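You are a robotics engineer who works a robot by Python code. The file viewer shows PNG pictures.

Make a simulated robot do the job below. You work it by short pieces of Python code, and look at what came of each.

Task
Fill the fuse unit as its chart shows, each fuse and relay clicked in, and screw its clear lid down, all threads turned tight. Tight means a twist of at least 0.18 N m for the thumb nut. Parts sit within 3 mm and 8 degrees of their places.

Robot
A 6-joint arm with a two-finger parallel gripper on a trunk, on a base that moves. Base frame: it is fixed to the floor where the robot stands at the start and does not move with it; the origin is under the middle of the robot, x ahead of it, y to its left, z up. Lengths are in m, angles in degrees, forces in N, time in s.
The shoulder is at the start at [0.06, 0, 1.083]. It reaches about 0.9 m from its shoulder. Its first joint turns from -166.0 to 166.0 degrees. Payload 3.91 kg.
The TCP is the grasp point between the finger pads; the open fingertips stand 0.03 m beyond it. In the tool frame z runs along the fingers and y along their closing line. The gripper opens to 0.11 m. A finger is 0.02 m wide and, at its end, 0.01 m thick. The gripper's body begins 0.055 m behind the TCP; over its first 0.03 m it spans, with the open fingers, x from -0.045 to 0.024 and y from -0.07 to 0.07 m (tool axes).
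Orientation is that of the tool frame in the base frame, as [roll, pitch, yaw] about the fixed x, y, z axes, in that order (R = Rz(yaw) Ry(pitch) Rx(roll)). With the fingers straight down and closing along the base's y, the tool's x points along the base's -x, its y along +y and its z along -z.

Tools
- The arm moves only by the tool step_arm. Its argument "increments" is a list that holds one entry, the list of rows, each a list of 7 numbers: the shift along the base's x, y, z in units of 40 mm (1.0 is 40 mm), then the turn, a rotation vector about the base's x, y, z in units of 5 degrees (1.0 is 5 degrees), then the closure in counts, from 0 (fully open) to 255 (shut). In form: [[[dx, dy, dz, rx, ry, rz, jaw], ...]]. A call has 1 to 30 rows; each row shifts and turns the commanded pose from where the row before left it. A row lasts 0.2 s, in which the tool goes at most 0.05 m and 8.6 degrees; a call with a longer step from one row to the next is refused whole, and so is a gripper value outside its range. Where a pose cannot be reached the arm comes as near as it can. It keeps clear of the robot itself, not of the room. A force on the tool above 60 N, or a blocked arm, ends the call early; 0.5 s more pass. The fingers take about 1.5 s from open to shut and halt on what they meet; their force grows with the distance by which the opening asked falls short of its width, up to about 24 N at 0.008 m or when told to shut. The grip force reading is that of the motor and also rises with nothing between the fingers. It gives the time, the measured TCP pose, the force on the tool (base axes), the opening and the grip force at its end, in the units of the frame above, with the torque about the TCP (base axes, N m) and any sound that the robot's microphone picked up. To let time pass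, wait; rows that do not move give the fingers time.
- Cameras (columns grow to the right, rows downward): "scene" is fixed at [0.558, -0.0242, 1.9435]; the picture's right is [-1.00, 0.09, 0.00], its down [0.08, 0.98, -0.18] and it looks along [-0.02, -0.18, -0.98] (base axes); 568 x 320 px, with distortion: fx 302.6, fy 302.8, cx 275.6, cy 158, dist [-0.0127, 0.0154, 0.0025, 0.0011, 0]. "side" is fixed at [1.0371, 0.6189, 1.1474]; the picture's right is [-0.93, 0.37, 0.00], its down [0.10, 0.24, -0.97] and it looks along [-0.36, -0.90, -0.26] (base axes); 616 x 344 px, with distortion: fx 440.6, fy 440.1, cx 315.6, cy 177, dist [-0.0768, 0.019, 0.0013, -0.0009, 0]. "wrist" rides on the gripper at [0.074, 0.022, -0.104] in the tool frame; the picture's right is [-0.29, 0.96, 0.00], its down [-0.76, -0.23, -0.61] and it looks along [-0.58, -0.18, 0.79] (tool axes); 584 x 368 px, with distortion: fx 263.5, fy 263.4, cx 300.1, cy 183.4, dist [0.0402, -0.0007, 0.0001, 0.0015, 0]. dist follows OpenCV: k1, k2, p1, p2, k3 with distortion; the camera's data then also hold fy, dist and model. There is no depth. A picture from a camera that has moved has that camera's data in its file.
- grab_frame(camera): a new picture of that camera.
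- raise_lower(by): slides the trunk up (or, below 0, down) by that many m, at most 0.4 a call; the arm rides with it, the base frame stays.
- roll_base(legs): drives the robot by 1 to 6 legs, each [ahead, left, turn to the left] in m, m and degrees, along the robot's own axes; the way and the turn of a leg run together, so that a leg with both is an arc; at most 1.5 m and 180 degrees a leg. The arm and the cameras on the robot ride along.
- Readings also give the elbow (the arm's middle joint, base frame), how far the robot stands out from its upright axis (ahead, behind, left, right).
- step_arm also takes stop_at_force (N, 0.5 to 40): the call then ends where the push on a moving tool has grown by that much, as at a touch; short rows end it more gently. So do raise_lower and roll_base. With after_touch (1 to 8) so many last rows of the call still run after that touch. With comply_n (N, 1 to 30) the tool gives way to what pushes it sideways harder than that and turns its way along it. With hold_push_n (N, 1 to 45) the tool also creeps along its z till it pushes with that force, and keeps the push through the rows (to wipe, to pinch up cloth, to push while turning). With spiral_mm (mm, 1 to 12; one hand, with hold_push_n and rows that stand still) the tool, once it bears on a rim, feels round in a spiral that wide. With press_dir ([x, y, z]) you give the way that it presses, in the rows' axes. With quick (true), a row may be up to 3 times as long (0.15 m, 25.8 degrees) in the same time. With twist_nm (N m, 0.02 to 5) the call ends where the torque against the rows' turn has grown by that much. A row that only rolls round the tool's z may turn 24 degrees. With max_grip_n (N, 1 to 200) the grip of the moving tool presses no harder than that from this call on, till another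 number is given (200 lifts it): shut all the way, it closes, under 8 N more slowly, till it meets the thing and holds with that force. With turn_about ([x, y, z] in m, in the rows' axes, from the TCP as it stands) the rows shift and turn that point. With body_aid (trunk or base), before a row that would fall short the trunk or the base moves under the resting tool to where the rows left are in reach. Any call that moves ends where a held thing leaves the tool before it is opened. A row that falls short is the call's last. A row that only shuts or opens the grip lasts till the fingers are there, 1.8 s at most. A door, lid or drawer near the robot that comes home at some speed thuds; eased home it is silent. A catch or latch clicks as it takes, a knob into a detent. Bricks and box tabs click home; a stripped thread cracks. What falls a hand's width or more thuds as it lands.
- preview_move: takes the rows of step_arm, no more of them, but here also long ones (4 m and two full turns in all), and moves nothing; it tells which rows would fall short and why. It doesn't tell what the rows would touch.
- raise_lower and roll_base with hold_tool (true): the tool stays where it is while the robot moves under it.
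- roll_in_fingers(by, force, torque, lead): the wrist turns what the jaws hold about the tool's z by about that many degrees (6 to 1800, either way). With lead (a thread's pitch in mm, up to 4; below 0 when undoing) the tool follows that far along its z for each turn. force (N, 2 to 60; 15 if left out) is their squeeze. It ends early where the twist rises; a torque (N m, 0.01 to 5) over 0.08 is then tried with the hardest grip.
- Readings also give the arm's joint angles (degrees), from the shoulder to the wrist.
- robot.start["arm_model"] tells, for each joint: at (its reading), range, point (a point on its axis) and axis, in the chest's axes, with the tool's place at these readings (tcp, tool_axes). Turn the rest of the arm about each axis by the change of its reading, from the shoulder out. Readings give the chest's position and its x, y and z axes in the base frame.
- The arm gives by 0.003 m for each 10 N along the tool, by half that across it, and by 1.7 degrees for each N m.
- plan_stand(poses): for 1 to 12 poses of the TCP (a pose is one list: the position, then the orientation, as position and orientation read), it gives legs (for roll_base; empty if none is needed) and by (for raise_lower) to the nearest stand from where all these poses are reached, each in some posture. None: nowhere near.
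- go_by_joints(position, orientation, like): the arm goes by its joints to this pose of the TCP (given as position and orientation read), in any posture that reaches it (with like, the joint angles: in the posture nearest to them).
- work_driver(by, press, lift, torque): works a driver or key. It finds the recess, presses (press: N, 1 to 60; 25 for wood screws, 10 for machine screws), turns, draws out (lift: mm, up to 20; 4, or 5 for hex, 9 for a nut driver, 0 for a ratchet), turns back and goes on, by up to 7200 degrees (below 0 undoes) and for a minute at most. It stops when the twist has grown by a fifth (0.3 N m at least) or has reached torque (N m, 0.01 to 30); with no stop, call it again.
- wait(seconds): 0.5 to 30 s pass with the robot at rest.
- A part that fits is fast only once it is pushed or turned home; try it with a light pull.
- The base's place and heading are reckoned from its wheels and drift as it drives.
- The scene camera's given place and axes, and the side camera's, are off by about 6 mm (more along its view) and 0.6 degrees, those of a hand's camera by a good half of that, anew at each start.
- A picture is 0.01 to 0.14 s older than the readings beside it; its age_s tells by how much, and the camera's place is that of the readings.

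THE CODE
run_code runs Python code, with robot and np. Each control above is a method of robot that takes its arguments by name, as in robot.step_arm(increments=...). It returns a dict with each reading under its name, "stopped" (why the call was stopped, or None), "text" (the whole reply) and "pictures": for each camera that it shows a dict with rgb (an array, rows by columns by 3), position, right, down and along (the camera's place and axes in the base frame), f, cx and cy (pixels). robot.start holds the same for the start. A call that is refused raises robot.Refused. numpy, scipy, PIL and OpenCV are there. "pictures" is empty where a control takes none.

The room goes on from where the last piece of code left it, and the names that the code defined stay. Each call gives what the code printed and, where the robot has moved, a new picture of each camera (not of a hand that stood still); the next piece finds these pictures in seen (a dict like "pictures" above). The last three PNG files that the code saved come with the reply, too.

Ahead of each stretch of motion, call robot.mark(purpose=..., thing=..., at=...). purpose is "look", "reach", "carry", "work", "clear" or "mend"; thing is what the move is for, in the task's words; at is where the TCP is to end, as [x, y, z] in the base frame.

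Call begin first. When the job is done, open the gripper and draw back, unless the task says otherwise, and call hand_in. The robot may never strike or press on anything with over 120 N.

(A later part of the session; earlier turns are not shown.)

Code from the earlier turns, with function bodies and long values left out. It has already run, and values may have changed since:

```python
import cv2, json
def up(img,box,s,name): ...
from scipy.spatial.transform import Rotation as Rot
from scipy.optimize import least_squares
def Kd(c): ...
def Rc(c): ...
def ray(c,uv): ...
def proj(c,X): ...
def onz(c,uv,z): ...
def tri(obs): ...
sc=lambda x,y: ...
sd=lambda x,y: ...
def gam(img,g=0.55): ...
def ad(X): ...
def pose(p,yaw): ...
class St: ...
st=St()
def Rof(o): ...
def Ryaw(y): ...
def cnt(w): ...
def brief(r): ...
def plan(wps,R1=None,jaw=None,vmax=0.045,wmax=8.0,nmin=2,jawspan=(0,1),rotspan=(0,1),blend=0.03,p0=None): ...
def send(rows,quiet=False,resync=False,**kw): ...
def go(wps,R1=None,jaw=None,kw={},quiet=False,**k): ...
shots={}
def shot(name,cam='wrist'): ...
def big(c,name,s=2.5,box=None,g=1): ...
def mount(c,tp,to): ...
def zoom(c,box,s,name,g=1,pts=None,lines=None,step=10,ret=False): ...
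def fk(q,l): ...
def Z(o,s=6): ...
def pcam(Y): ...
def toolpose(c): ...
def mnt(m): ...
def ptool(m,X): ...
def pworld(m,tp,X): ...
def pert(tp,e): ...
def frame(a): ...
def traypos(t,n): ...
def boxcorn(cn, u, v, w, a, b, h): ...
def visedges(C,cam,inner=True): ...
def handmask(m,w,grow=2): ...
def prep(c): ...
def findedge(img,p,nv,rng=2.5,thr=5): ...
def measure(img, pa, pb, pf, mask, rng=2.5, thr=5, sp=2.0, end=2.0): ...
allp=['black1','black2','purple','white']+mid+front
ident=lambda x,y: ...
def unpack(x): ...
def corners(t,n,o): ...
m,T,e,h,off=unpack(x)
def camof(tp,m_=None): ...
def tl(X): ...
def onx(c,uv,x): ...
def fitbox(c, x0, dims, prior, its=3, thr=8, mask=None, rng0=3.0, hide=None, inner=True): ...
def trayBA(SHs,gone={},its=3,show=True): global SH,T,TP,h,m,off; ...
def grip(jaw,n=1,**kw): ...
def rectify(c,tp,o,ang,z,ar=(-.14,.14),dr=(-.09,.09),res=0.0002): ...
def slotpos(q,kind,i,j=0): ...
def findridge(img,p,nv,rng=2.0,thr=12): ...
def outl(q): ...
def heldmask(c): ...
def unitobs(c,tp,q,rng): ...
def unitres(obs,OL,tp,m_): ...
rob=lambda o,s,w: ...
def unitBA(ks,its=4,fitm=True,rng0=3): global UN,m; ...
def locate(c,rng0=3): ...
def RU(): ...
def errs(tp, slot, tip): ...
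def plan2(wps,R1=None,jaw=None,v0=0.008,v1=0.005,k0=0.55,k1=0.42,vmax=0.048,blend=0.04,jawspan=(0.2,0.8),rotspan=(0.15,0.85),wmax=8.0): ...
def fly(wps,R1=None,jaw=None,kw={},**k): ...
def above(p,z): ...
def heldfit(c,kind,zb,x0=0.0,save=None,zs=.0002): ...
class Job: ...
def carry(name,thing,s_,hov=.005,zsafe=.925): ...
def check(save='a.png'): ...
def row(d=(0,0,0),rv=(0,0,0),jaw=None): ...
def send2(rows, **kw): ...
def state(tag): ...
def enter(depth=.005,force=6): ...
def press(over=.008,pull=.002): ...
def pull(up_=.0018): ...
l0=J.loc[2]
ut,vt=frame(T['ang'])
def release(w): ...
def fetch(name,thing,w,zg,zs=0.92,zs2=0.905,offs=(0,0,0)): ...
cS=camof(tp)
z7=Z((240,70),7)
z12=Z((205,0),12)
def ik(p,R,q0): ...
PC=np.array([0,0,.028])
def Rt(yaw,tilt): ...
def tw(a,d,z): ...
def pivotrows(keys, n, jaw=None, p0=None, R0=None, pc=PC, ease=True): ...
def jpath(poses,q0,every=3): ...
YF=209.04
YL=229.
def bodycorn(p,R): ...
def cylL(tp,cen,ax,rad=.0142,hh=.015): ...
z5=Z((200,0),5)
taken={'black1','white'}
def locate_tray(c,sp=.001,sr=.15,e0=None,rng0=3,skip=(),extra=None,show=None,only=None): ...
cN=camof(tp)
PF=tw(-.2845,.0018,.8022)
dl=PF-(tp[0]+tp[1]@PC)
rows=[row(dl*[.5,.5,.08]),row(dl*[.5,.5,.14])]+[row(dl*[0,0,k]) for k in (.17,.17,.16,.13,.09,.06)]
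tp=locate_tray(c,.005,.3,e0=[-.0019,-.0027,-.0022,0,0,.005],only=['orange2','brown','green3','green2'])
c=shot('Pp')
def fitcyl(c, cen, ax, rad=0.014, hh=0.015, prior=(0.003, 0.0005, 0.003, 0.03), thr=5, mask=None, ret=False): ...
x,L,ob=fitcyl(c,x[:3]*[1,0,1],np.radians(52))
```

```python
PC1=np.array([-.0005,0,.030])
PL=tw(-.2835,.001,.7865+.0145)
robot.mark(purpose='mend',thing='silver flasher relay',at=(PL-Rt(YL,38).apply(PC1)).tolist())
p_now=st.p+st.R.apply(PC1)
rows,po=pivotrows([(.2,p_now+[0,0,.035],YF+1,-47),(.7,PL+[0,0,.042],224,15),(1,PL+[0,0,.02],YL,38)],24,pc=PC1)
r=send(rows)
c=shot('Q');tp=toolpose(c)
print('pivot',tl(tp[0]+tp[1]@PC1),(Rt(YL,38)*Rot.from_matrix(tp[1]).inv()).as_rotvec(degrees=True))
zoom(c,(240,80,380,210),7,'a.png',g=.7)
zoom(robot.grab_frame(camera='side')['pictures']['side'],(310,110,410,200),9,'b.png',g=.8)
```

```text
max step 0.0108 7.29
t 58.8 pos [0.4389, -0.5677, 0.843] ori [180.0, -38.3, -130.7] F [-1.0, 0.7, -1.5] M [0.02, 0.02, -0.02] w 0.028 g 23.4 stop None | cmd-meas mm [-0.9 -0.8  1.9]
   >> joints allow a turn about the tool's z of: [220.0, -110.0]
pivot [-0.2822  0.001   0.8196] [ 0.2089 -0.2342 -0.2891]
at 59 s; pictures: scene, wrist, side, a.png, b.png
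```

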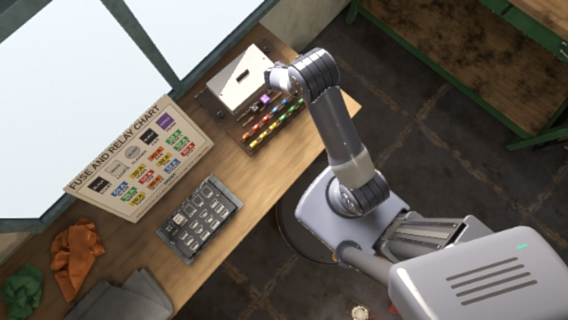

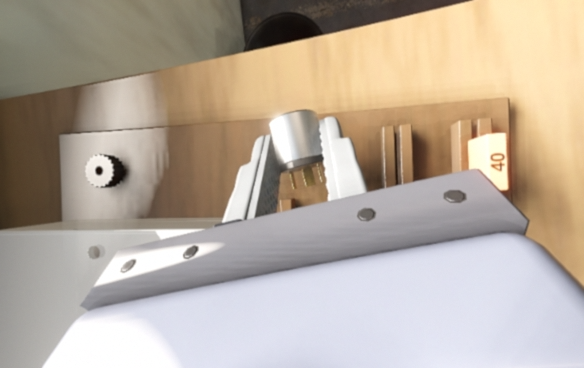

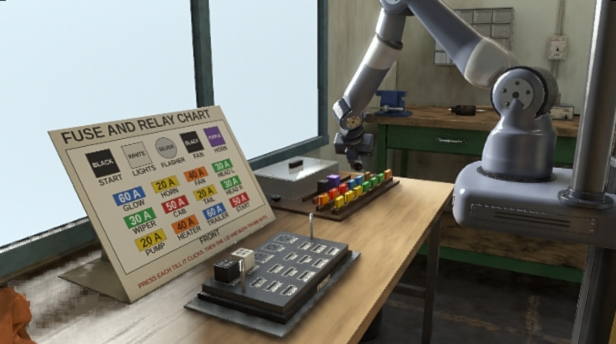

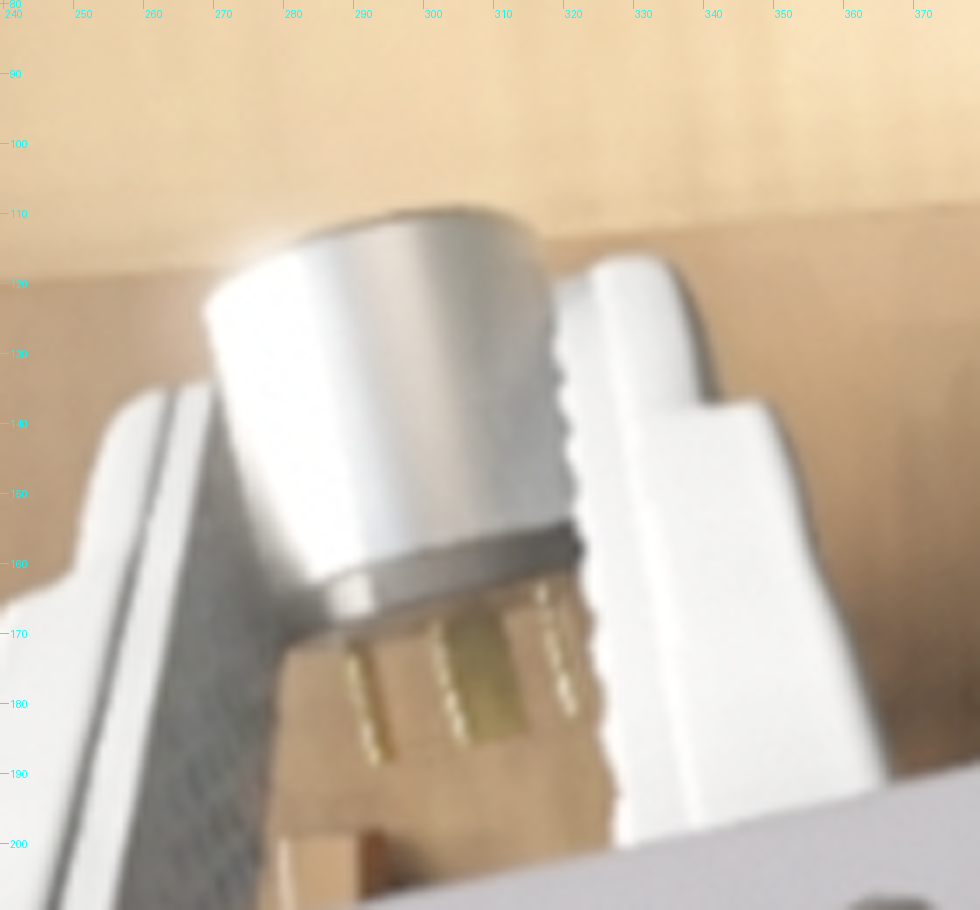

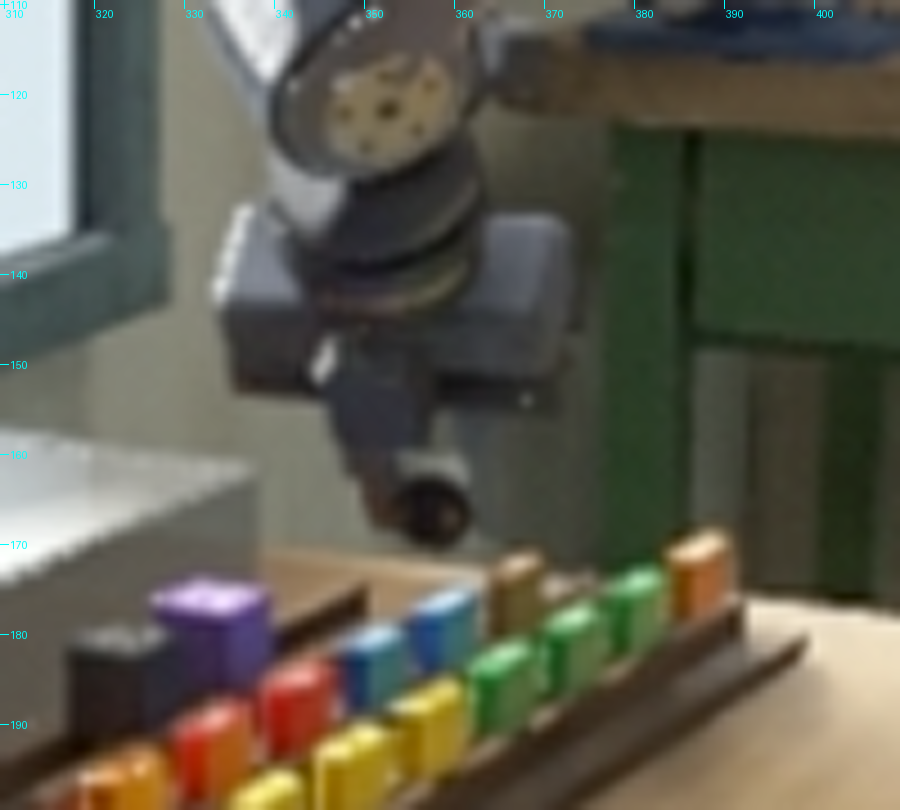

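```python
rows=[row((0,0,-.004))]*3+[row((0,0,-.0015))]*9
r=send2(rows,stop_at_force=3)
c=shot('R');tp=toolpose(c);print('pivot',tl(tp[0]+tp[1]@PC1))
zoom(c,(240,80,380,210),7,'a.png',g=.7)
```

```text
t 61.5 pos [0.4395, -0.5677, 0.8229] ori [180.0, -38.3, -130.8] F [-0.5, -0.6, 2.4] M [0.02, 0.04, -0.01] w 0.028 g 24.3 stop stopped in row 11: the force on the tool changed by as much as was asked; the commanded pose now lies on the row's line, as far along as the tool got | cmd-meas mm [-1.5 -0.8 -3.5]
   >> joints allow a turn about the tool's z of: [220.0, -120.0]
   >> stopped in row 11: the force on the tool changed by as much as was asked; the commanded pose now lies on the row's line, as far along as the tool got
pivot [-0.2822  0.001   0.7994]
at 62 s; pictures: scene, wrist, side, a.png
```

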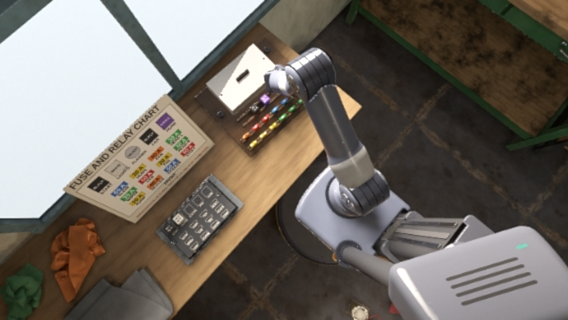

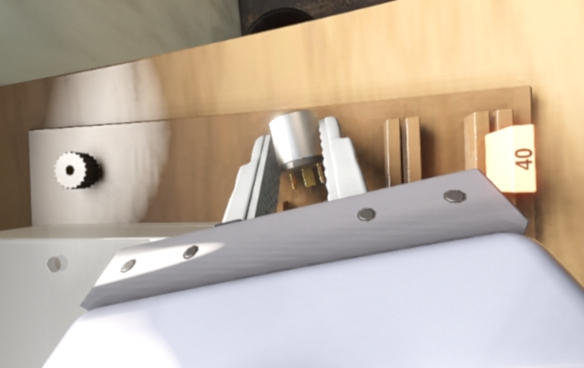

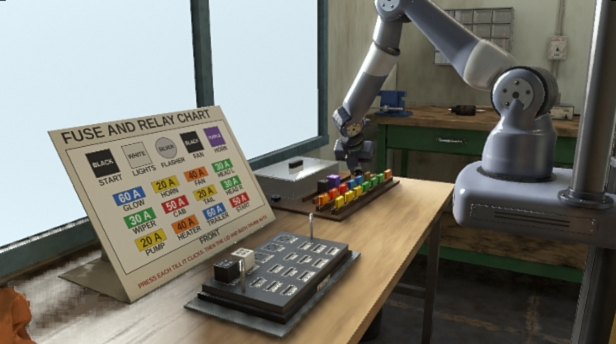

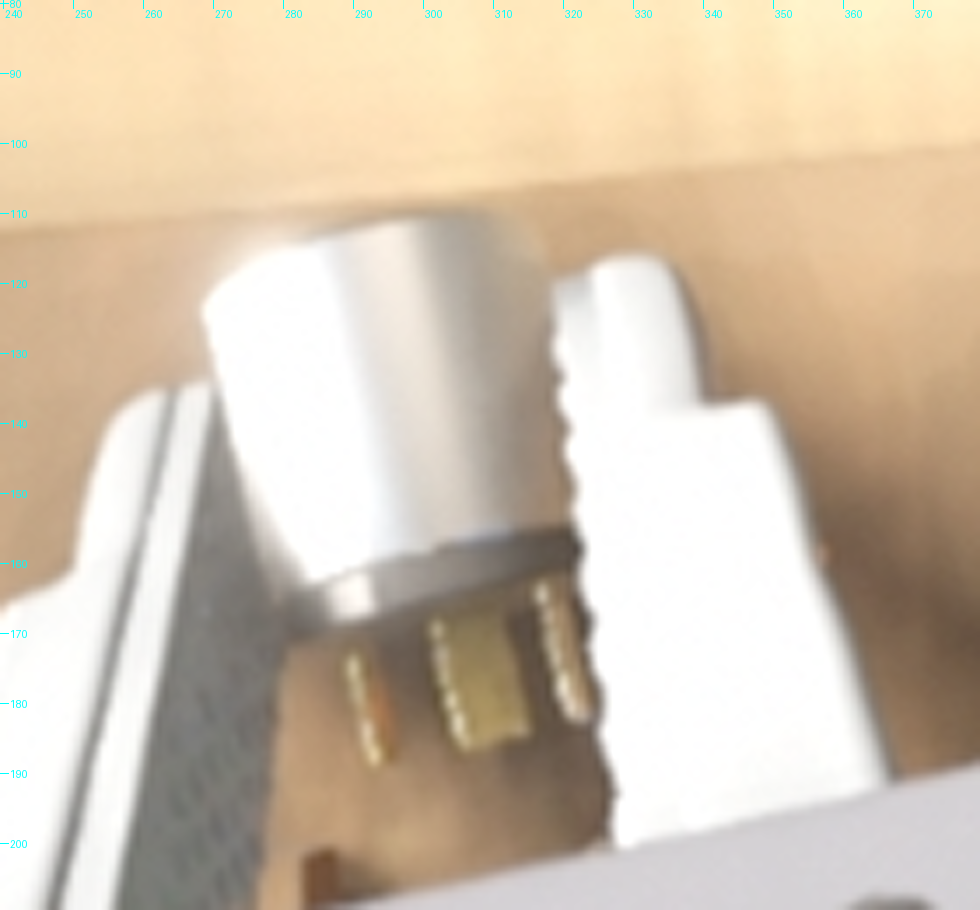

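```python
r=grip(cnt(.037))
c=shot('S0');zoom(c,(240,80,380,210),6,'a.png',g=1.3)
cen=tp[0]+tp[1]@PC1
dirL=np.array([np.cos(np.radians(YL-180)),np.sin(np.radians(YL-180)),0])
P2=above(cen+dirL*.0035+[-.001,-.001,0],.8045)
robot.mark(purpose='mend',thing='silver flasher relay',at=(P2-Rt(YL,-52).apply(PC)).tolist())
rows,po=pivotrows([(.2,above(cen+[-.001,-.001,0],.807),YL,23),(.7,above(P2,.808),YL,-25),(1,P2,YL,-52)],26)
r=send2(rows,stop_at_force=8)
c=shot('S');tp=toolpose(c);print('pivot',tl(tp[0]+tp[1]@PC),(Rt(YL,-52)*Rot.from_matrix(tp[1]).inv()).as_rotvec(degrees=True))
zoom(c,(240,80,380,210),7,'b.png',g=.7,lines=cylL((np.zeros(3),np.eye(3)),PC,[-np.cos(np.radians(52)),0,np.sin(np.radians(52))],.0145))
```

```text
t 62.1 pos [0.4391, -0.568, 0.8231] ori [179.9, -38.3, -130.7] F [-0.4, -0.4, -0.4] M [0.04, -0.01, 0.02] w 0.0372 g 0.0 stop None | cmd-meas mm [-1.1 -0.5 -0.2]
   >> mean force: [-0.55, -0.13, 0.49]
   >> joints allow a turn about the tool's z of: [220.0, -120.0]
  max step 0.0029 4.22
t 68.3 pos [0.4136, -0.594, 0.8202] ori [-179.1, 51.9, -130.1] F [0.4, 0.2, 0.1] M [-0.01, -0.04, 0.02] w 0.0372 g 0.1 stop None | cmd-meas mm [ 0.4 -2.3  1.5]
   >> joints allow a turn about the tool's z of: [310.0, -20.0]
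pivot [-0.2799 -0.0017  0.8032] [ 0.5267  0.3898 -0.2284]
at 68 s; pictures: scene, wrist, side, a.png, b.png
```

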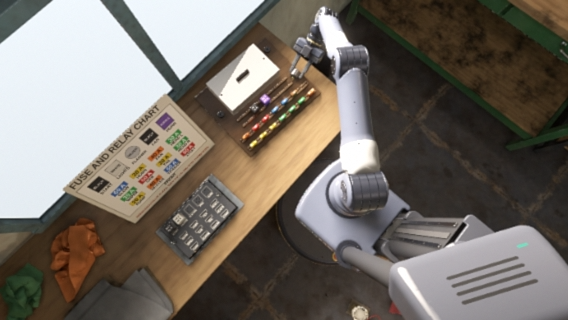

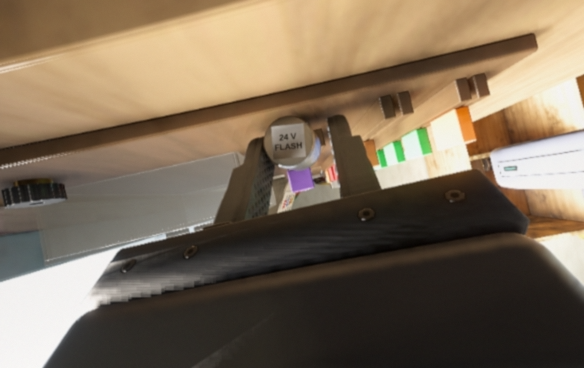

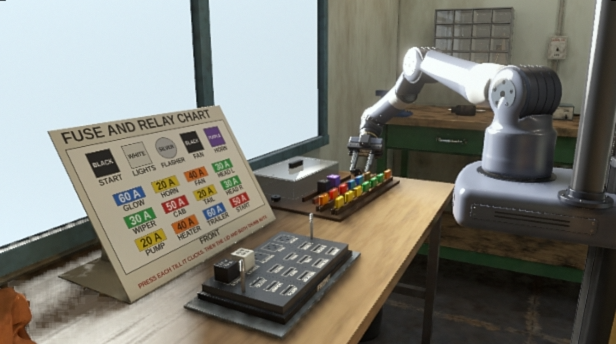

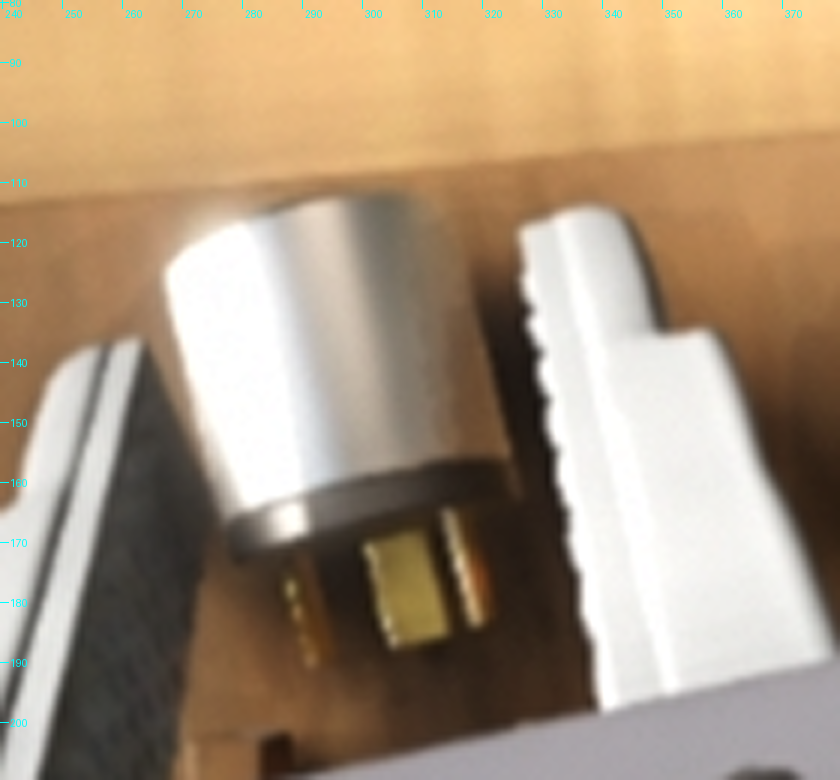

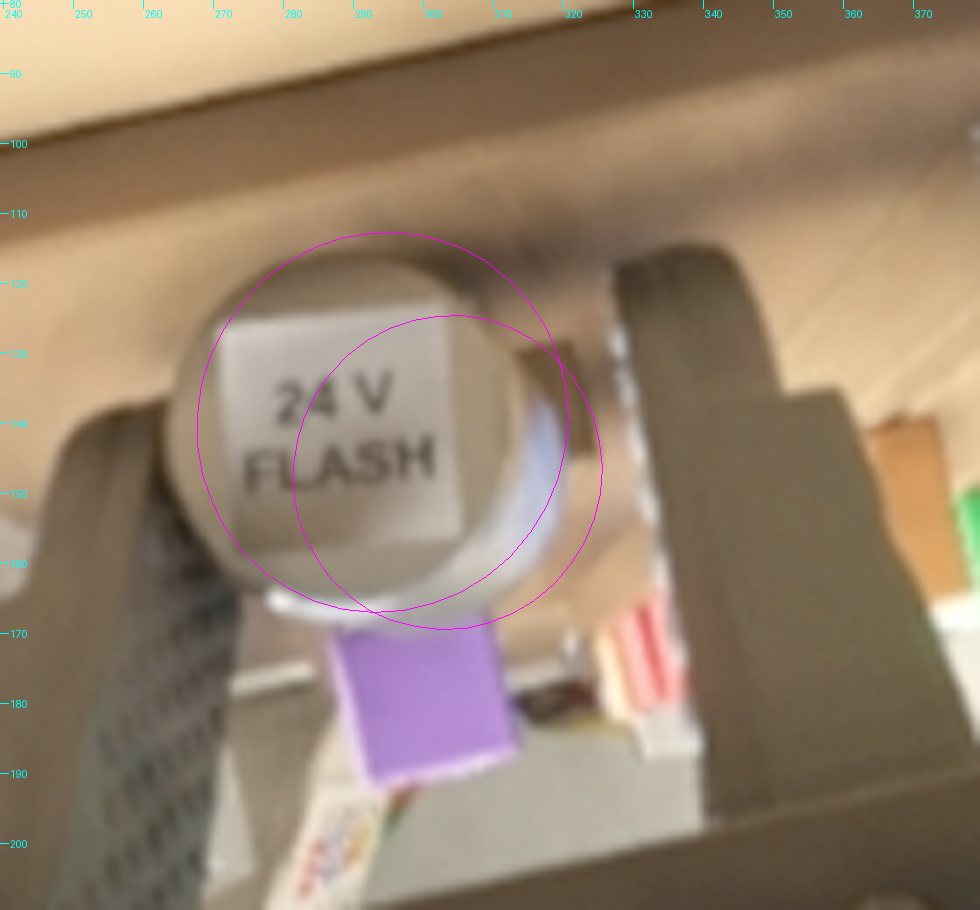

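```python
z7b=Z((240,80),7)
lab=np.array([z7b(*p) for p in [(216,323),(444,302),(463,538),(232,554)]])
def labfit(lab,ax0,s_=.0184,x0=(0,0,.03),roll0=0,axp=.01):
    # label corners: back-left, back-right, front-right, front-left as the text reads
    def cor(x):
        a=np.array([np.sin(x[3]),0,np.cos(x[3])])     # from top toward pins
        y=np.array([0,1.,0]);d=np.cross(a,y);R=Rot.from_rotvec(a*x[4]);y,d=R.apply(y),R.apply(d)
        return np.array([x[:3]-a*.015+(y*i+d*j)*s_/2 for i,j in((-1,-1),(1,-1),(1,1),(-1,1))])
    s=least_squares(lambda x:np.r_[((ptool(m,cor(x))-lab)/.3).ravel(),(x[3]-ax0)/axp],np.r_[x0,ax0,roll0],x_scale=.001)
    print('centre mm',s.x[:3]*1e3,'axis',np.degrees(s.x[3]),'roll',np.degrees(s.x[4]),'res',np.round(s.fun*.3,1));return s.x
x=labfit(lab,np.radians(-38))
print('part in tray frame',tl(tp[0]+tp[1]@x[:3]))
tp2=locate_tray(c,.005,.3,e0=[-.003,-.004,-.002,0,0,.003],only=['orange2','brown','green3','green2','purple'])
print('pivot',tl(tp2[0]+tp2[1]@PC),'part',tl(tp2[0]+tp2[1]@x[:3]))
zoom(c,(240,60,500,210),5,'a.png',lines=c['L'])
```

```text
centre mm [-0.9171 -3.8043 30.7574] axis -37.84895476118948 roll 9.914082438762296 res [ 0.2  0.1  0.2 -0.3 -0.4 -0.1 -0.   0.3  0.1]
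part in tray frame [-0.2764  0.0015  0.8023]
  tray locate n 155 res 0.4 e [-1.68 -1.78 -3.2   5.6   5.15 -6.79]
pivot [-0.2823 -0.0013  0.8   ] part [-0.2789  0.0019  0.7991]
at 68 s; pictures: a.png
```

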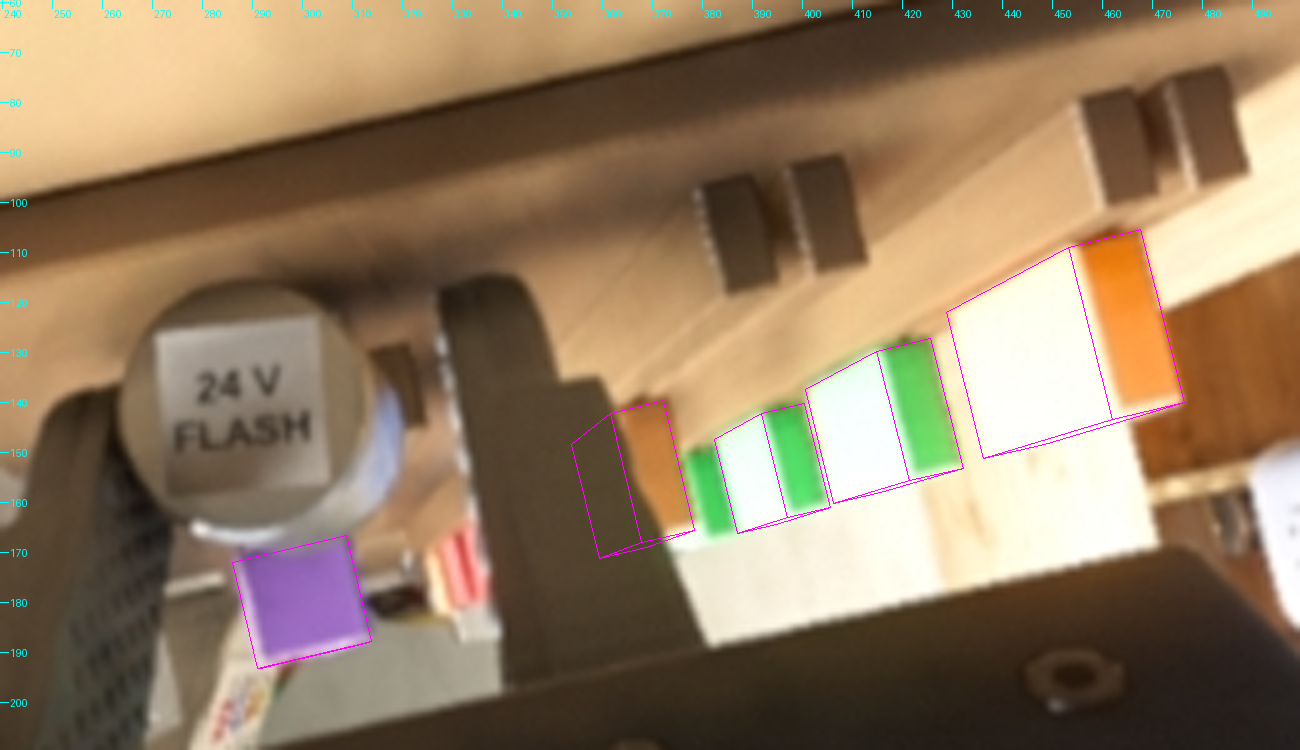

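```python
r=grip(255)
c=shot('T');zoom(c,(240,80,380,210),7,'a.png',g=.7)
PC2=np.array([-.0009,0,.0307])
PR=tw(-.215,0,.800+.015);YR=238.
robot.mark(purpose='mend',thing='silver flasher relay',at=(PR-Rt(YR,38).apply(PC2)).tolist())
p_now=st.p+st.R.apply(PC2)
rows,po=pivotrows([(.22,p_now+[0,0,.04],YL,-46),(.7,tw(-.245,0,.855),234,15),(1,PR+[0,0,.022],YR,38)],24,pc=PC2)
r=send(rows)
c=shot('V');tp=toolpose(c)
print('pivot',tl(tp[0]+tp[1]@PC2),(Rt(YR,38)*Rot.from_matrix(tp[1]).inv()).as_rotvec(degrees=True))
rails=[pworld(m,tp,np.array([tw(a,d_,.800) for a in np.linspace(-.2465,-.17,8)])) for d_ in(-.0197,-.0123,.0117,.0192)]
zoom(c,(220,60,400,210),7,'b.png',g=1,lines=rails)
zoom(robot.grab_frame(camera='side')['pictures']['side'],(310,110,410,200),9,'c.png',g=.8)
```

```text
t 68.9 pos [0.4139, -0.594, 0.8205] ori [-179.1, 51.9, -130.1] F [-0.4, -0.3, 1.2] M [-0.02, -0.02, 0.0] w 0.0276 g 24.3 stop None | cmd-meas mm [ 0.1 -2.3  1.2]
   >> mean force: [-0.16, -0.21, 0.24]
   >> joints allow a turn about the tool's z of: [310.0, -20.0]
  max step 0.0109 7.27
t 74.0 pos [0.4889, -0.5243, 0.8614] ori [-179.9, -37.8, -121.6] F [0.1, 0.3, -0.5] M [0.05, -0.02, 0.0] w 0.0272 g 24.0 stop None | cmd-meas mm [0.4 0.3 0.3]
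   >> joints allow a turn about the tool's z of: [220.0, -120.0]
pivot [-0.2153  0.0002  0.8366] [-0.0707  0.1616 -0.5014]
at 74 s; pictures: scene, wrist, side, a.png, b.png, c.png
```

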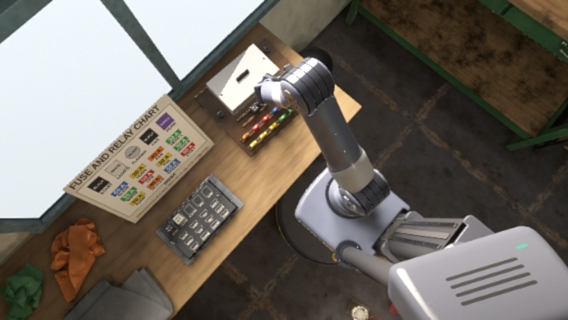

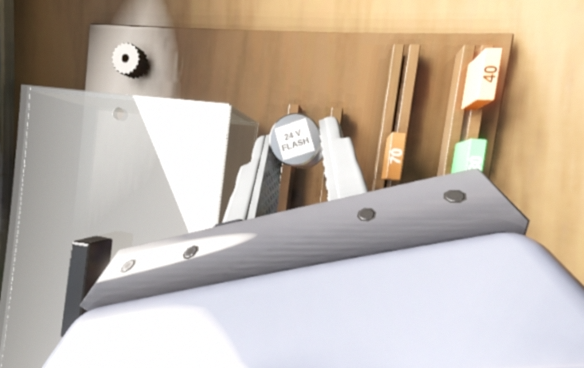

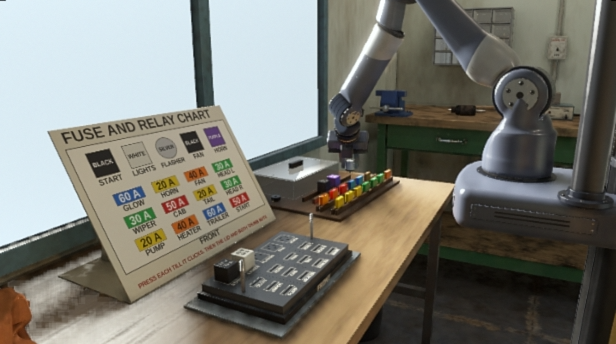

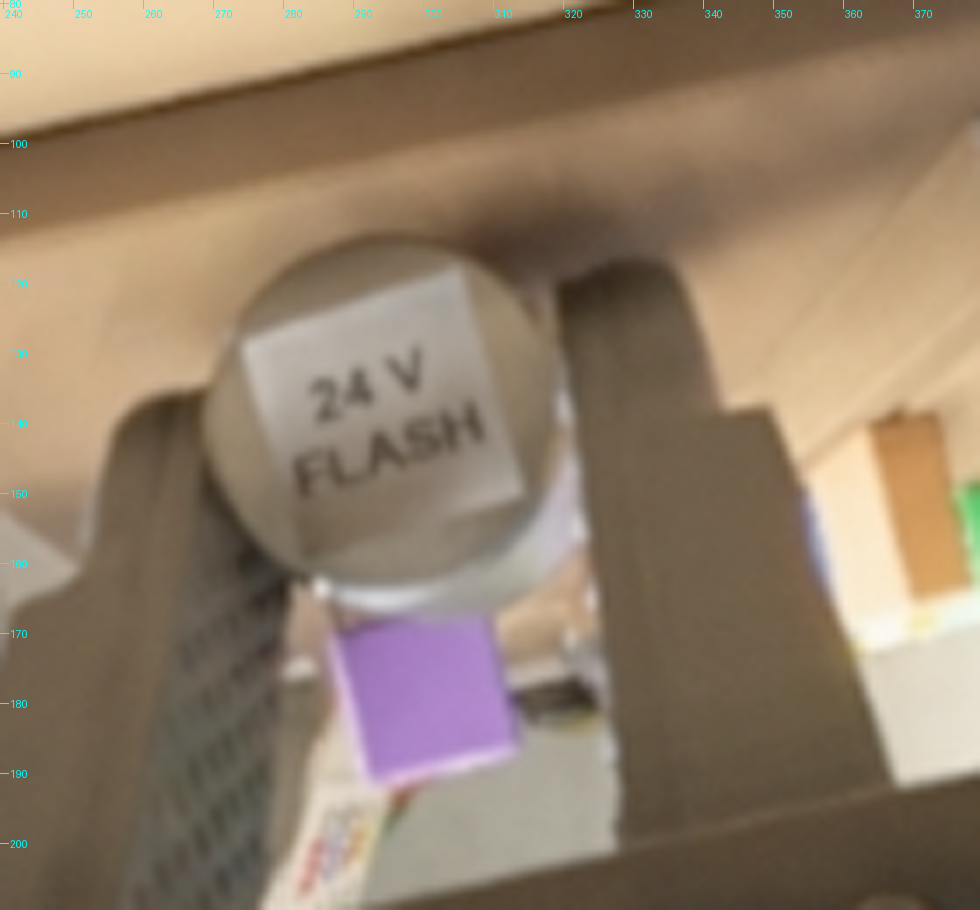

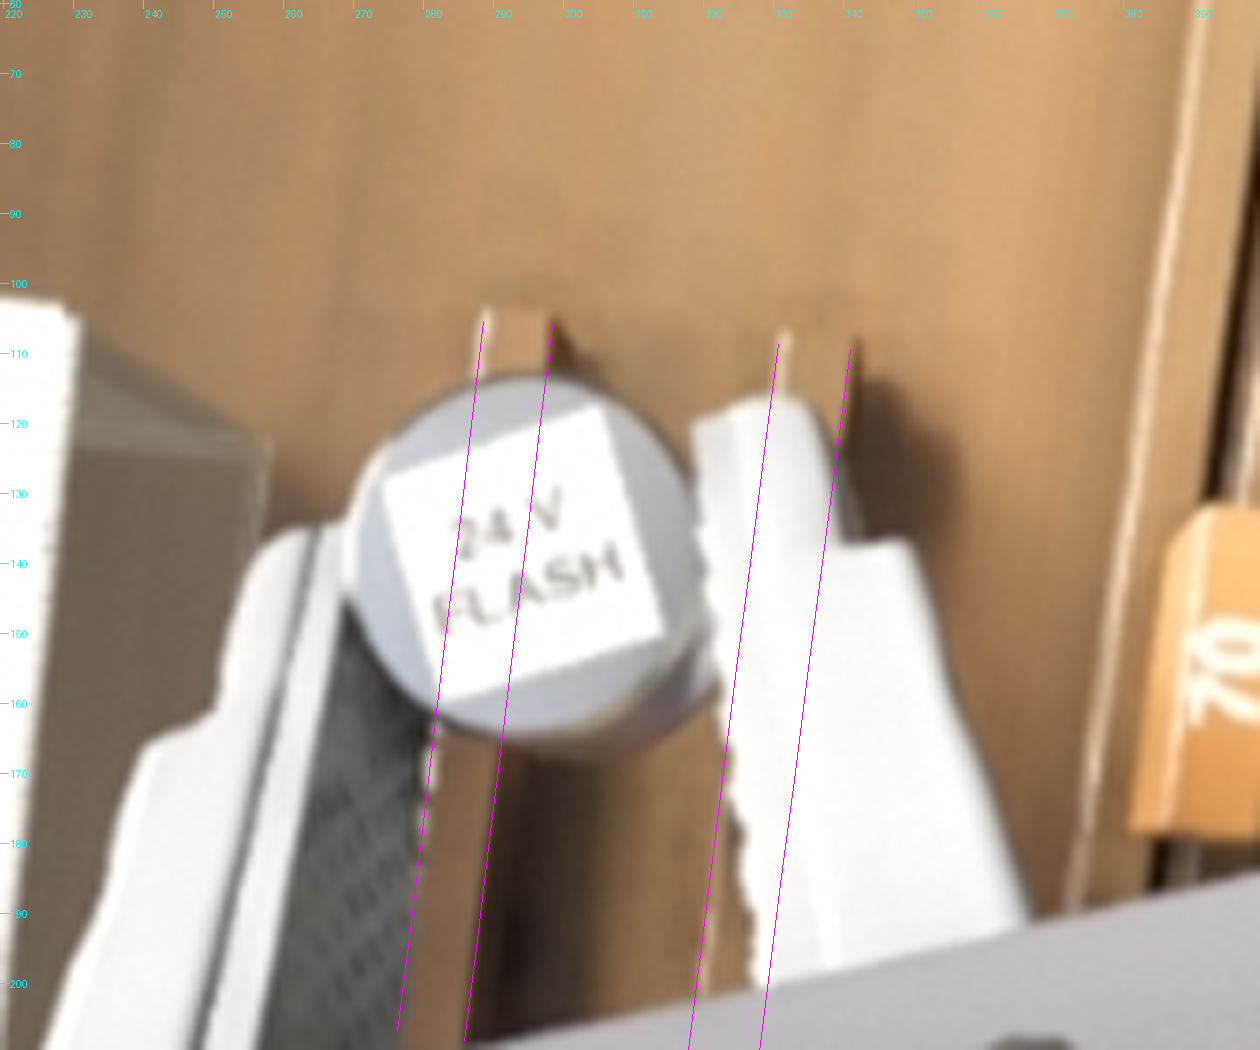

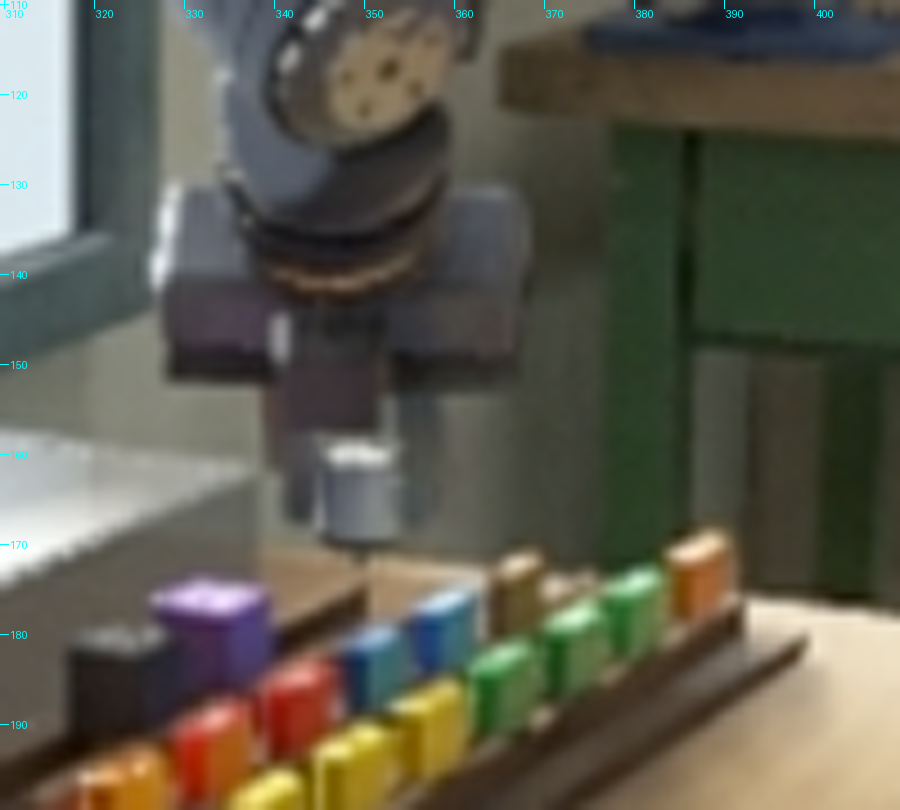

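```python
zv=Z((220,60),7)
x=labfit(np.array([zv(*p) for p in [(381,481),(599,401),(666,632),(441,703)]]),np.radians(-38))
pc_=tp[0]+tp[1]@x[:3];print(tl(pc_))
dl=vt*(-.0007-tl(pc_)[1])
rows=[row(dl+[0,0,-.004])]+[row((0,0,-.004))]*2+[row((0,0,-.0018))]*9
r=send2(rows,stop_at_force=3)
c=shot('V2');tp=toolpose(c);print('part',tl(tp[0]+tp[1]@x[:3]))
rails=[pworld(m,tp,np.array([tw(a,d_,.800) for a in np.linspace(-.2465,-.17,8)])) for d_ in(-.0197,-.0123,.0117,.0192)]
zoom(c,(220,60,400,210),7,'b.png',g=1,lines=rails)
```

```text
centre mm [-0.5057 -0.1107 30.3149] axis -38.096585995238314 roll -2.8673958722673123 res [-0.4 -0.2  0.1  0.3  0.  -0.1  0.2 -0.  -0.1]
[-0.2153  0.0003  0.8371]
t 76.7 pos [0.4883, -0.5232, 0.8395] ori [-179.8, -38.0, -121.7] F [0.5, -0.8, -0.5] M [0.01, -0.01, 0.02] w 0.0272 g 24.0 stop stopped in row 11: the force on the tool changed by as much as was asked; the commanded pose now lies on the row's line, as far along as the tool got | cmd-meas mm [ 0.4  0.  -6. ]
   >> joints allow a turn about the tool's z of: [220.0, -120.0]
   >> stopped in row 11: the force on the tool changed by as much as was asked; the commanded pose now lies on the row's line, as far along as the tool got
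part [-0.2155 -0.0011  0.8159]
at 77 s; pictures: scene, wrist, side, b.png
```

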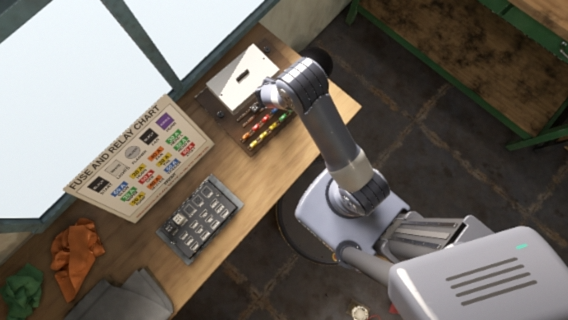

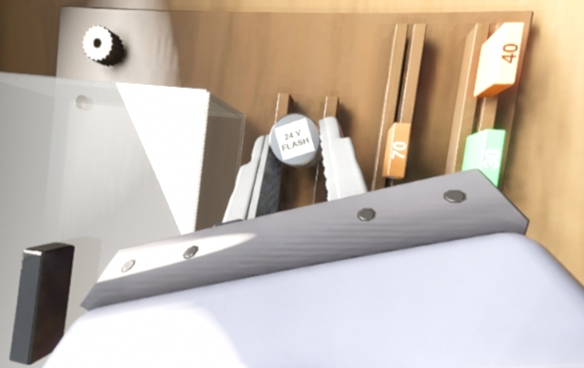

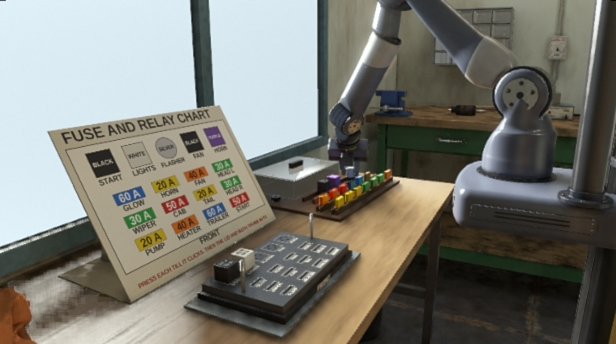

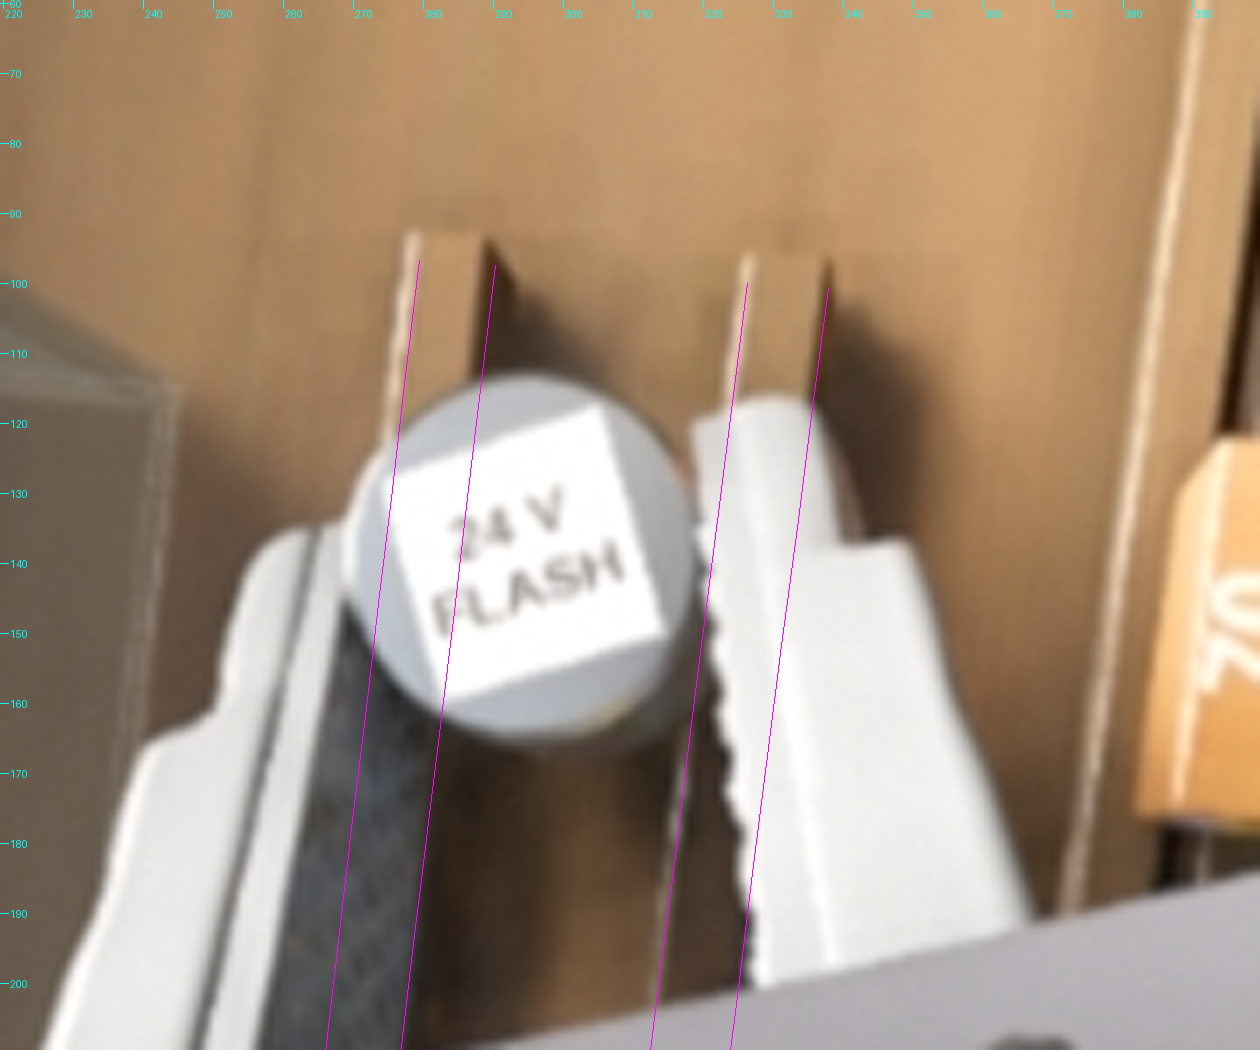

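```python
r=grip(cnt(.046))
c=shot('V3');tp=toolpose(c)
def labedges(c,lab0,its=3,pol=None):
    # refine the four corners of the label by its edges
    lab=np.array(lab0,float);mask=handmask(m,c['w'],0)
    for it in range(its):
        ls=[]
        for i in range(4):
            a,b=lab[i],lab[(i+1)%4];ob=measure(prep(c),a,b,lambda t:a+(b-a)*t,mask,rng=2.5 if it==0 else 1.5,thr=4,sp=1.2,end=3)
            Q=np.array([o[1] for o in ob],np.float32) if len(ob)>4 else np.array([a,b],np.float32)
            vx,vy,x0,y0=cv2.fitLine(Q,cv2.DIST_HUBER,.3,.01,.01).ravel();ls.append(np.array([vy,-vx,vx*y0-vy*x0]))
        lab=np.array([(lambda q:q[:2]/q[2])(np.cross(ls[i-1],ls[i])) for i in range(4)])
    return lab
lab=labedges(c,[zv(*p) for p in [(381,481),(599,401),(666,632),(441,703)]])
Xw=onz(camof(tp),lab,.8305);cenS=Xw.mean(0);bvec=Xw[0]+Xw[1]-Xw[2]-Xw[3];avec=Xw[1]+Xw[2]-Xw[0]-Xw[3]
azb=(np.degrees(np.arctan2(bvec[1],bvec[0]))%360+(np.degrees(np.arctan2(avec[1],avec[0]))+90)%360)/2
print(tl(cenS),azb,np.linalg.norm(bvec)/2,np.linalg.norm(avec)/2)
zoom(c,(220,60,400,210),6,'a.png',lines=[lab[[0,1,2,3,0]]])
```

```text
t 77.3 pos [0.4896, -0.5218, 0.8395] ori [-180.0, -37.9, -121.6] F [-0.1, 0.3, -1.1] M [0.03, -0.02, -0.01] w 0.0455 g 0.0 stop None | cmd-meas mm [-0.9 -1.4  0. ]
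   >> mean force: [0.04, 0.11, 0.02]
   >> joints allow a turn about the tool's z of: [220.0, -120.0]
[-0.2137 -0.0019  0.8305] 241.15125027800923 0.01843223723983816 0.01841303332696934
at 77 s; pictures: scene, wrist, side, a.png
```

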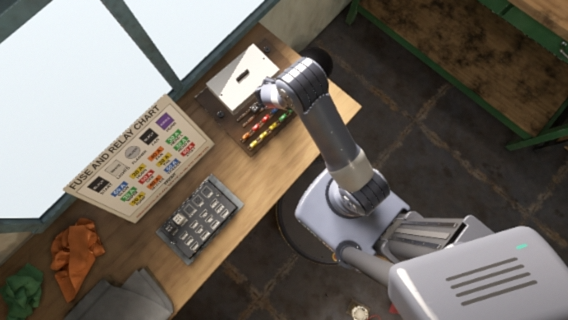

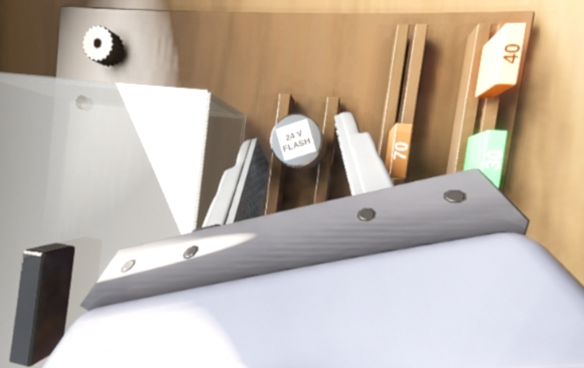

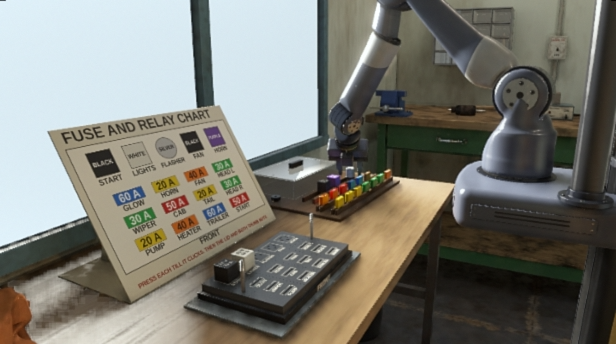

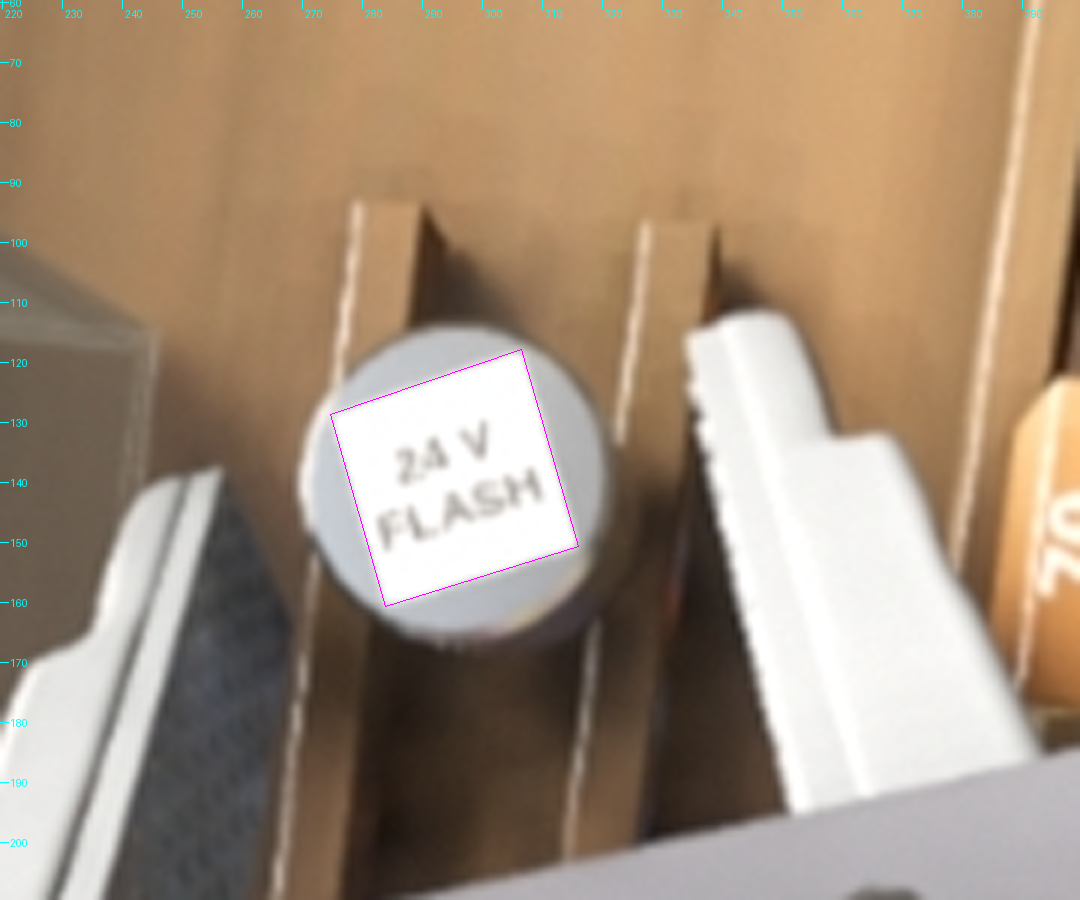

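```python
gS=above(cenS-ut*.001+vt*.001,.8385)
robot.mark(purpose='mend',thing='silver flasher relay',at=gS.tolist())
p_now=st.p+st.R.apply(PC)
rows,po=pivotrows([(.25,p_now+[0,0,.036],YR-1,34),(1,above(gS,.848),azb-90,0)],20)
jpath(po,st.r['joint angles'],5)
r=send(rows)
c=shot('V4');tp=toolpose(c)
def labguess(tp,cen,az,s_=.0184):
    b=np.array([np.cos(np.radians(az)),np.sin(np.radians(az)),0]);a=np.array([b[1],-b[0],0])
    return pworld(m,tp,np.array([cen+(a*i+b*j)*s_/2 for i,j in((-1,1),(1,1),(1,-1),(-1,-1))]))
l0=labguess(tp,cenS,azb);lab=labedges(c,l0)
zoom(c,(220,40,400,190),6,'a.png',lines=[lab[[0,1,2,3,0]]],pts=l0)
```

```text
max step 0.011 10.94
[[  7.  56.  95. -72.  37. -49.]
 [  9.  50.  94. -58.  37. -64.]
 [ 12.  51.  86. -35.  45. -73.]
 [ 18.  54.  77. -12.  54. -59.]
 [ 23.  52.  81.   0.  47. -41.]] max dq 6.3 err 0.0
Traceback (most recent call last):
  File "code44", line 7, in <module>
    r=send(rows)
  File "code6", line 44, in send
    r=robot.step_arm(increments=[rows],**kw)
Refused: row 15 steps farther than a row can; nothing moved
at 77 s; pictures: scene, wrist, side
```

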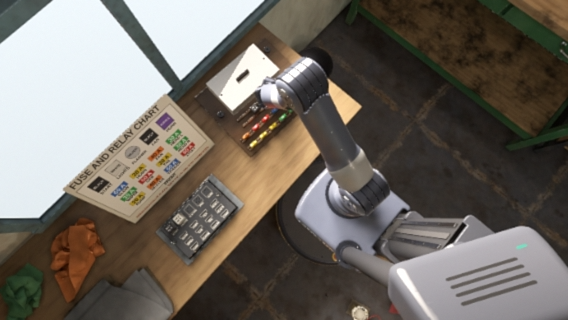

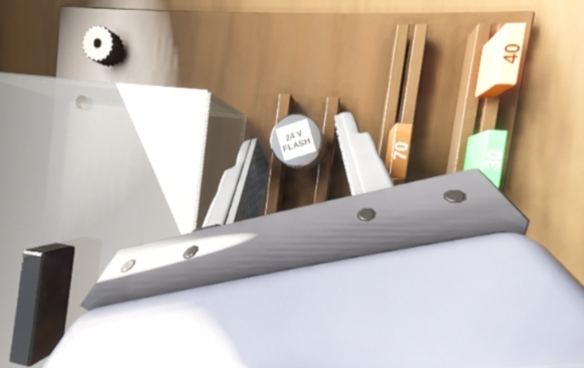

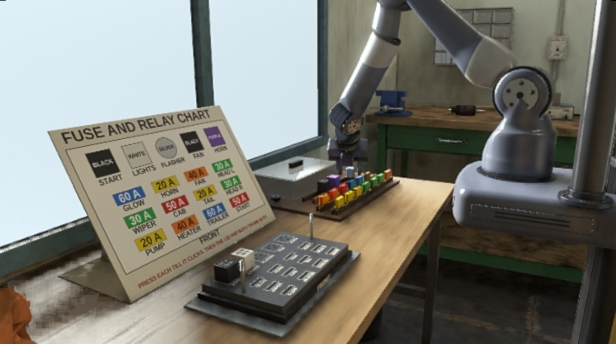

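```python
rows,po=pivotrows([(.22,p_now+[0,0,.036],YR-1,34),(.6,above(gS,.855),(YR+azb-90)/2,14),(1,above(gS,.850),azb-90,0)],23)
r=send(rows)
c=shot('V4');tp=toolpose(c)
def labguess(tp,cen,az,s_=.0184):
    b=np.array([np.cos(np.radians(az)),np.sin(np.radians(az)),0]);a=np.array([b[1],-b[0],0])
    return pworld(m,tp,np.array([cen+(a*i+b*j)*s_/2 for i,j in((-1,1),(1,1),(1,-1),(-1,-1))]))
l0=labguess(tp,cenS,azb);lab=labedges(c,l0)
zoom(c,(220,40,400,190),6,'a.png',lines=[lab[[0,1,2,3,0]]],pts=l0)
```

```text
max step 0.0107 7.58
t 82.2 pos [0.4795, -0.5385, 0.8771] ori [-179.9, -0.3, 151.7] F [-0.2, -0.6, 0.4] M [-0.02, 0.0, -0.02] w 0.0455 g 0.1 stop None | cmd-meas mm [-0.2  0.   0.9]
   >> joints allow a turn about the tool's z of: [210.0, -130.0]
at 82 s; pictures: scene, wrist, side, a.png
```

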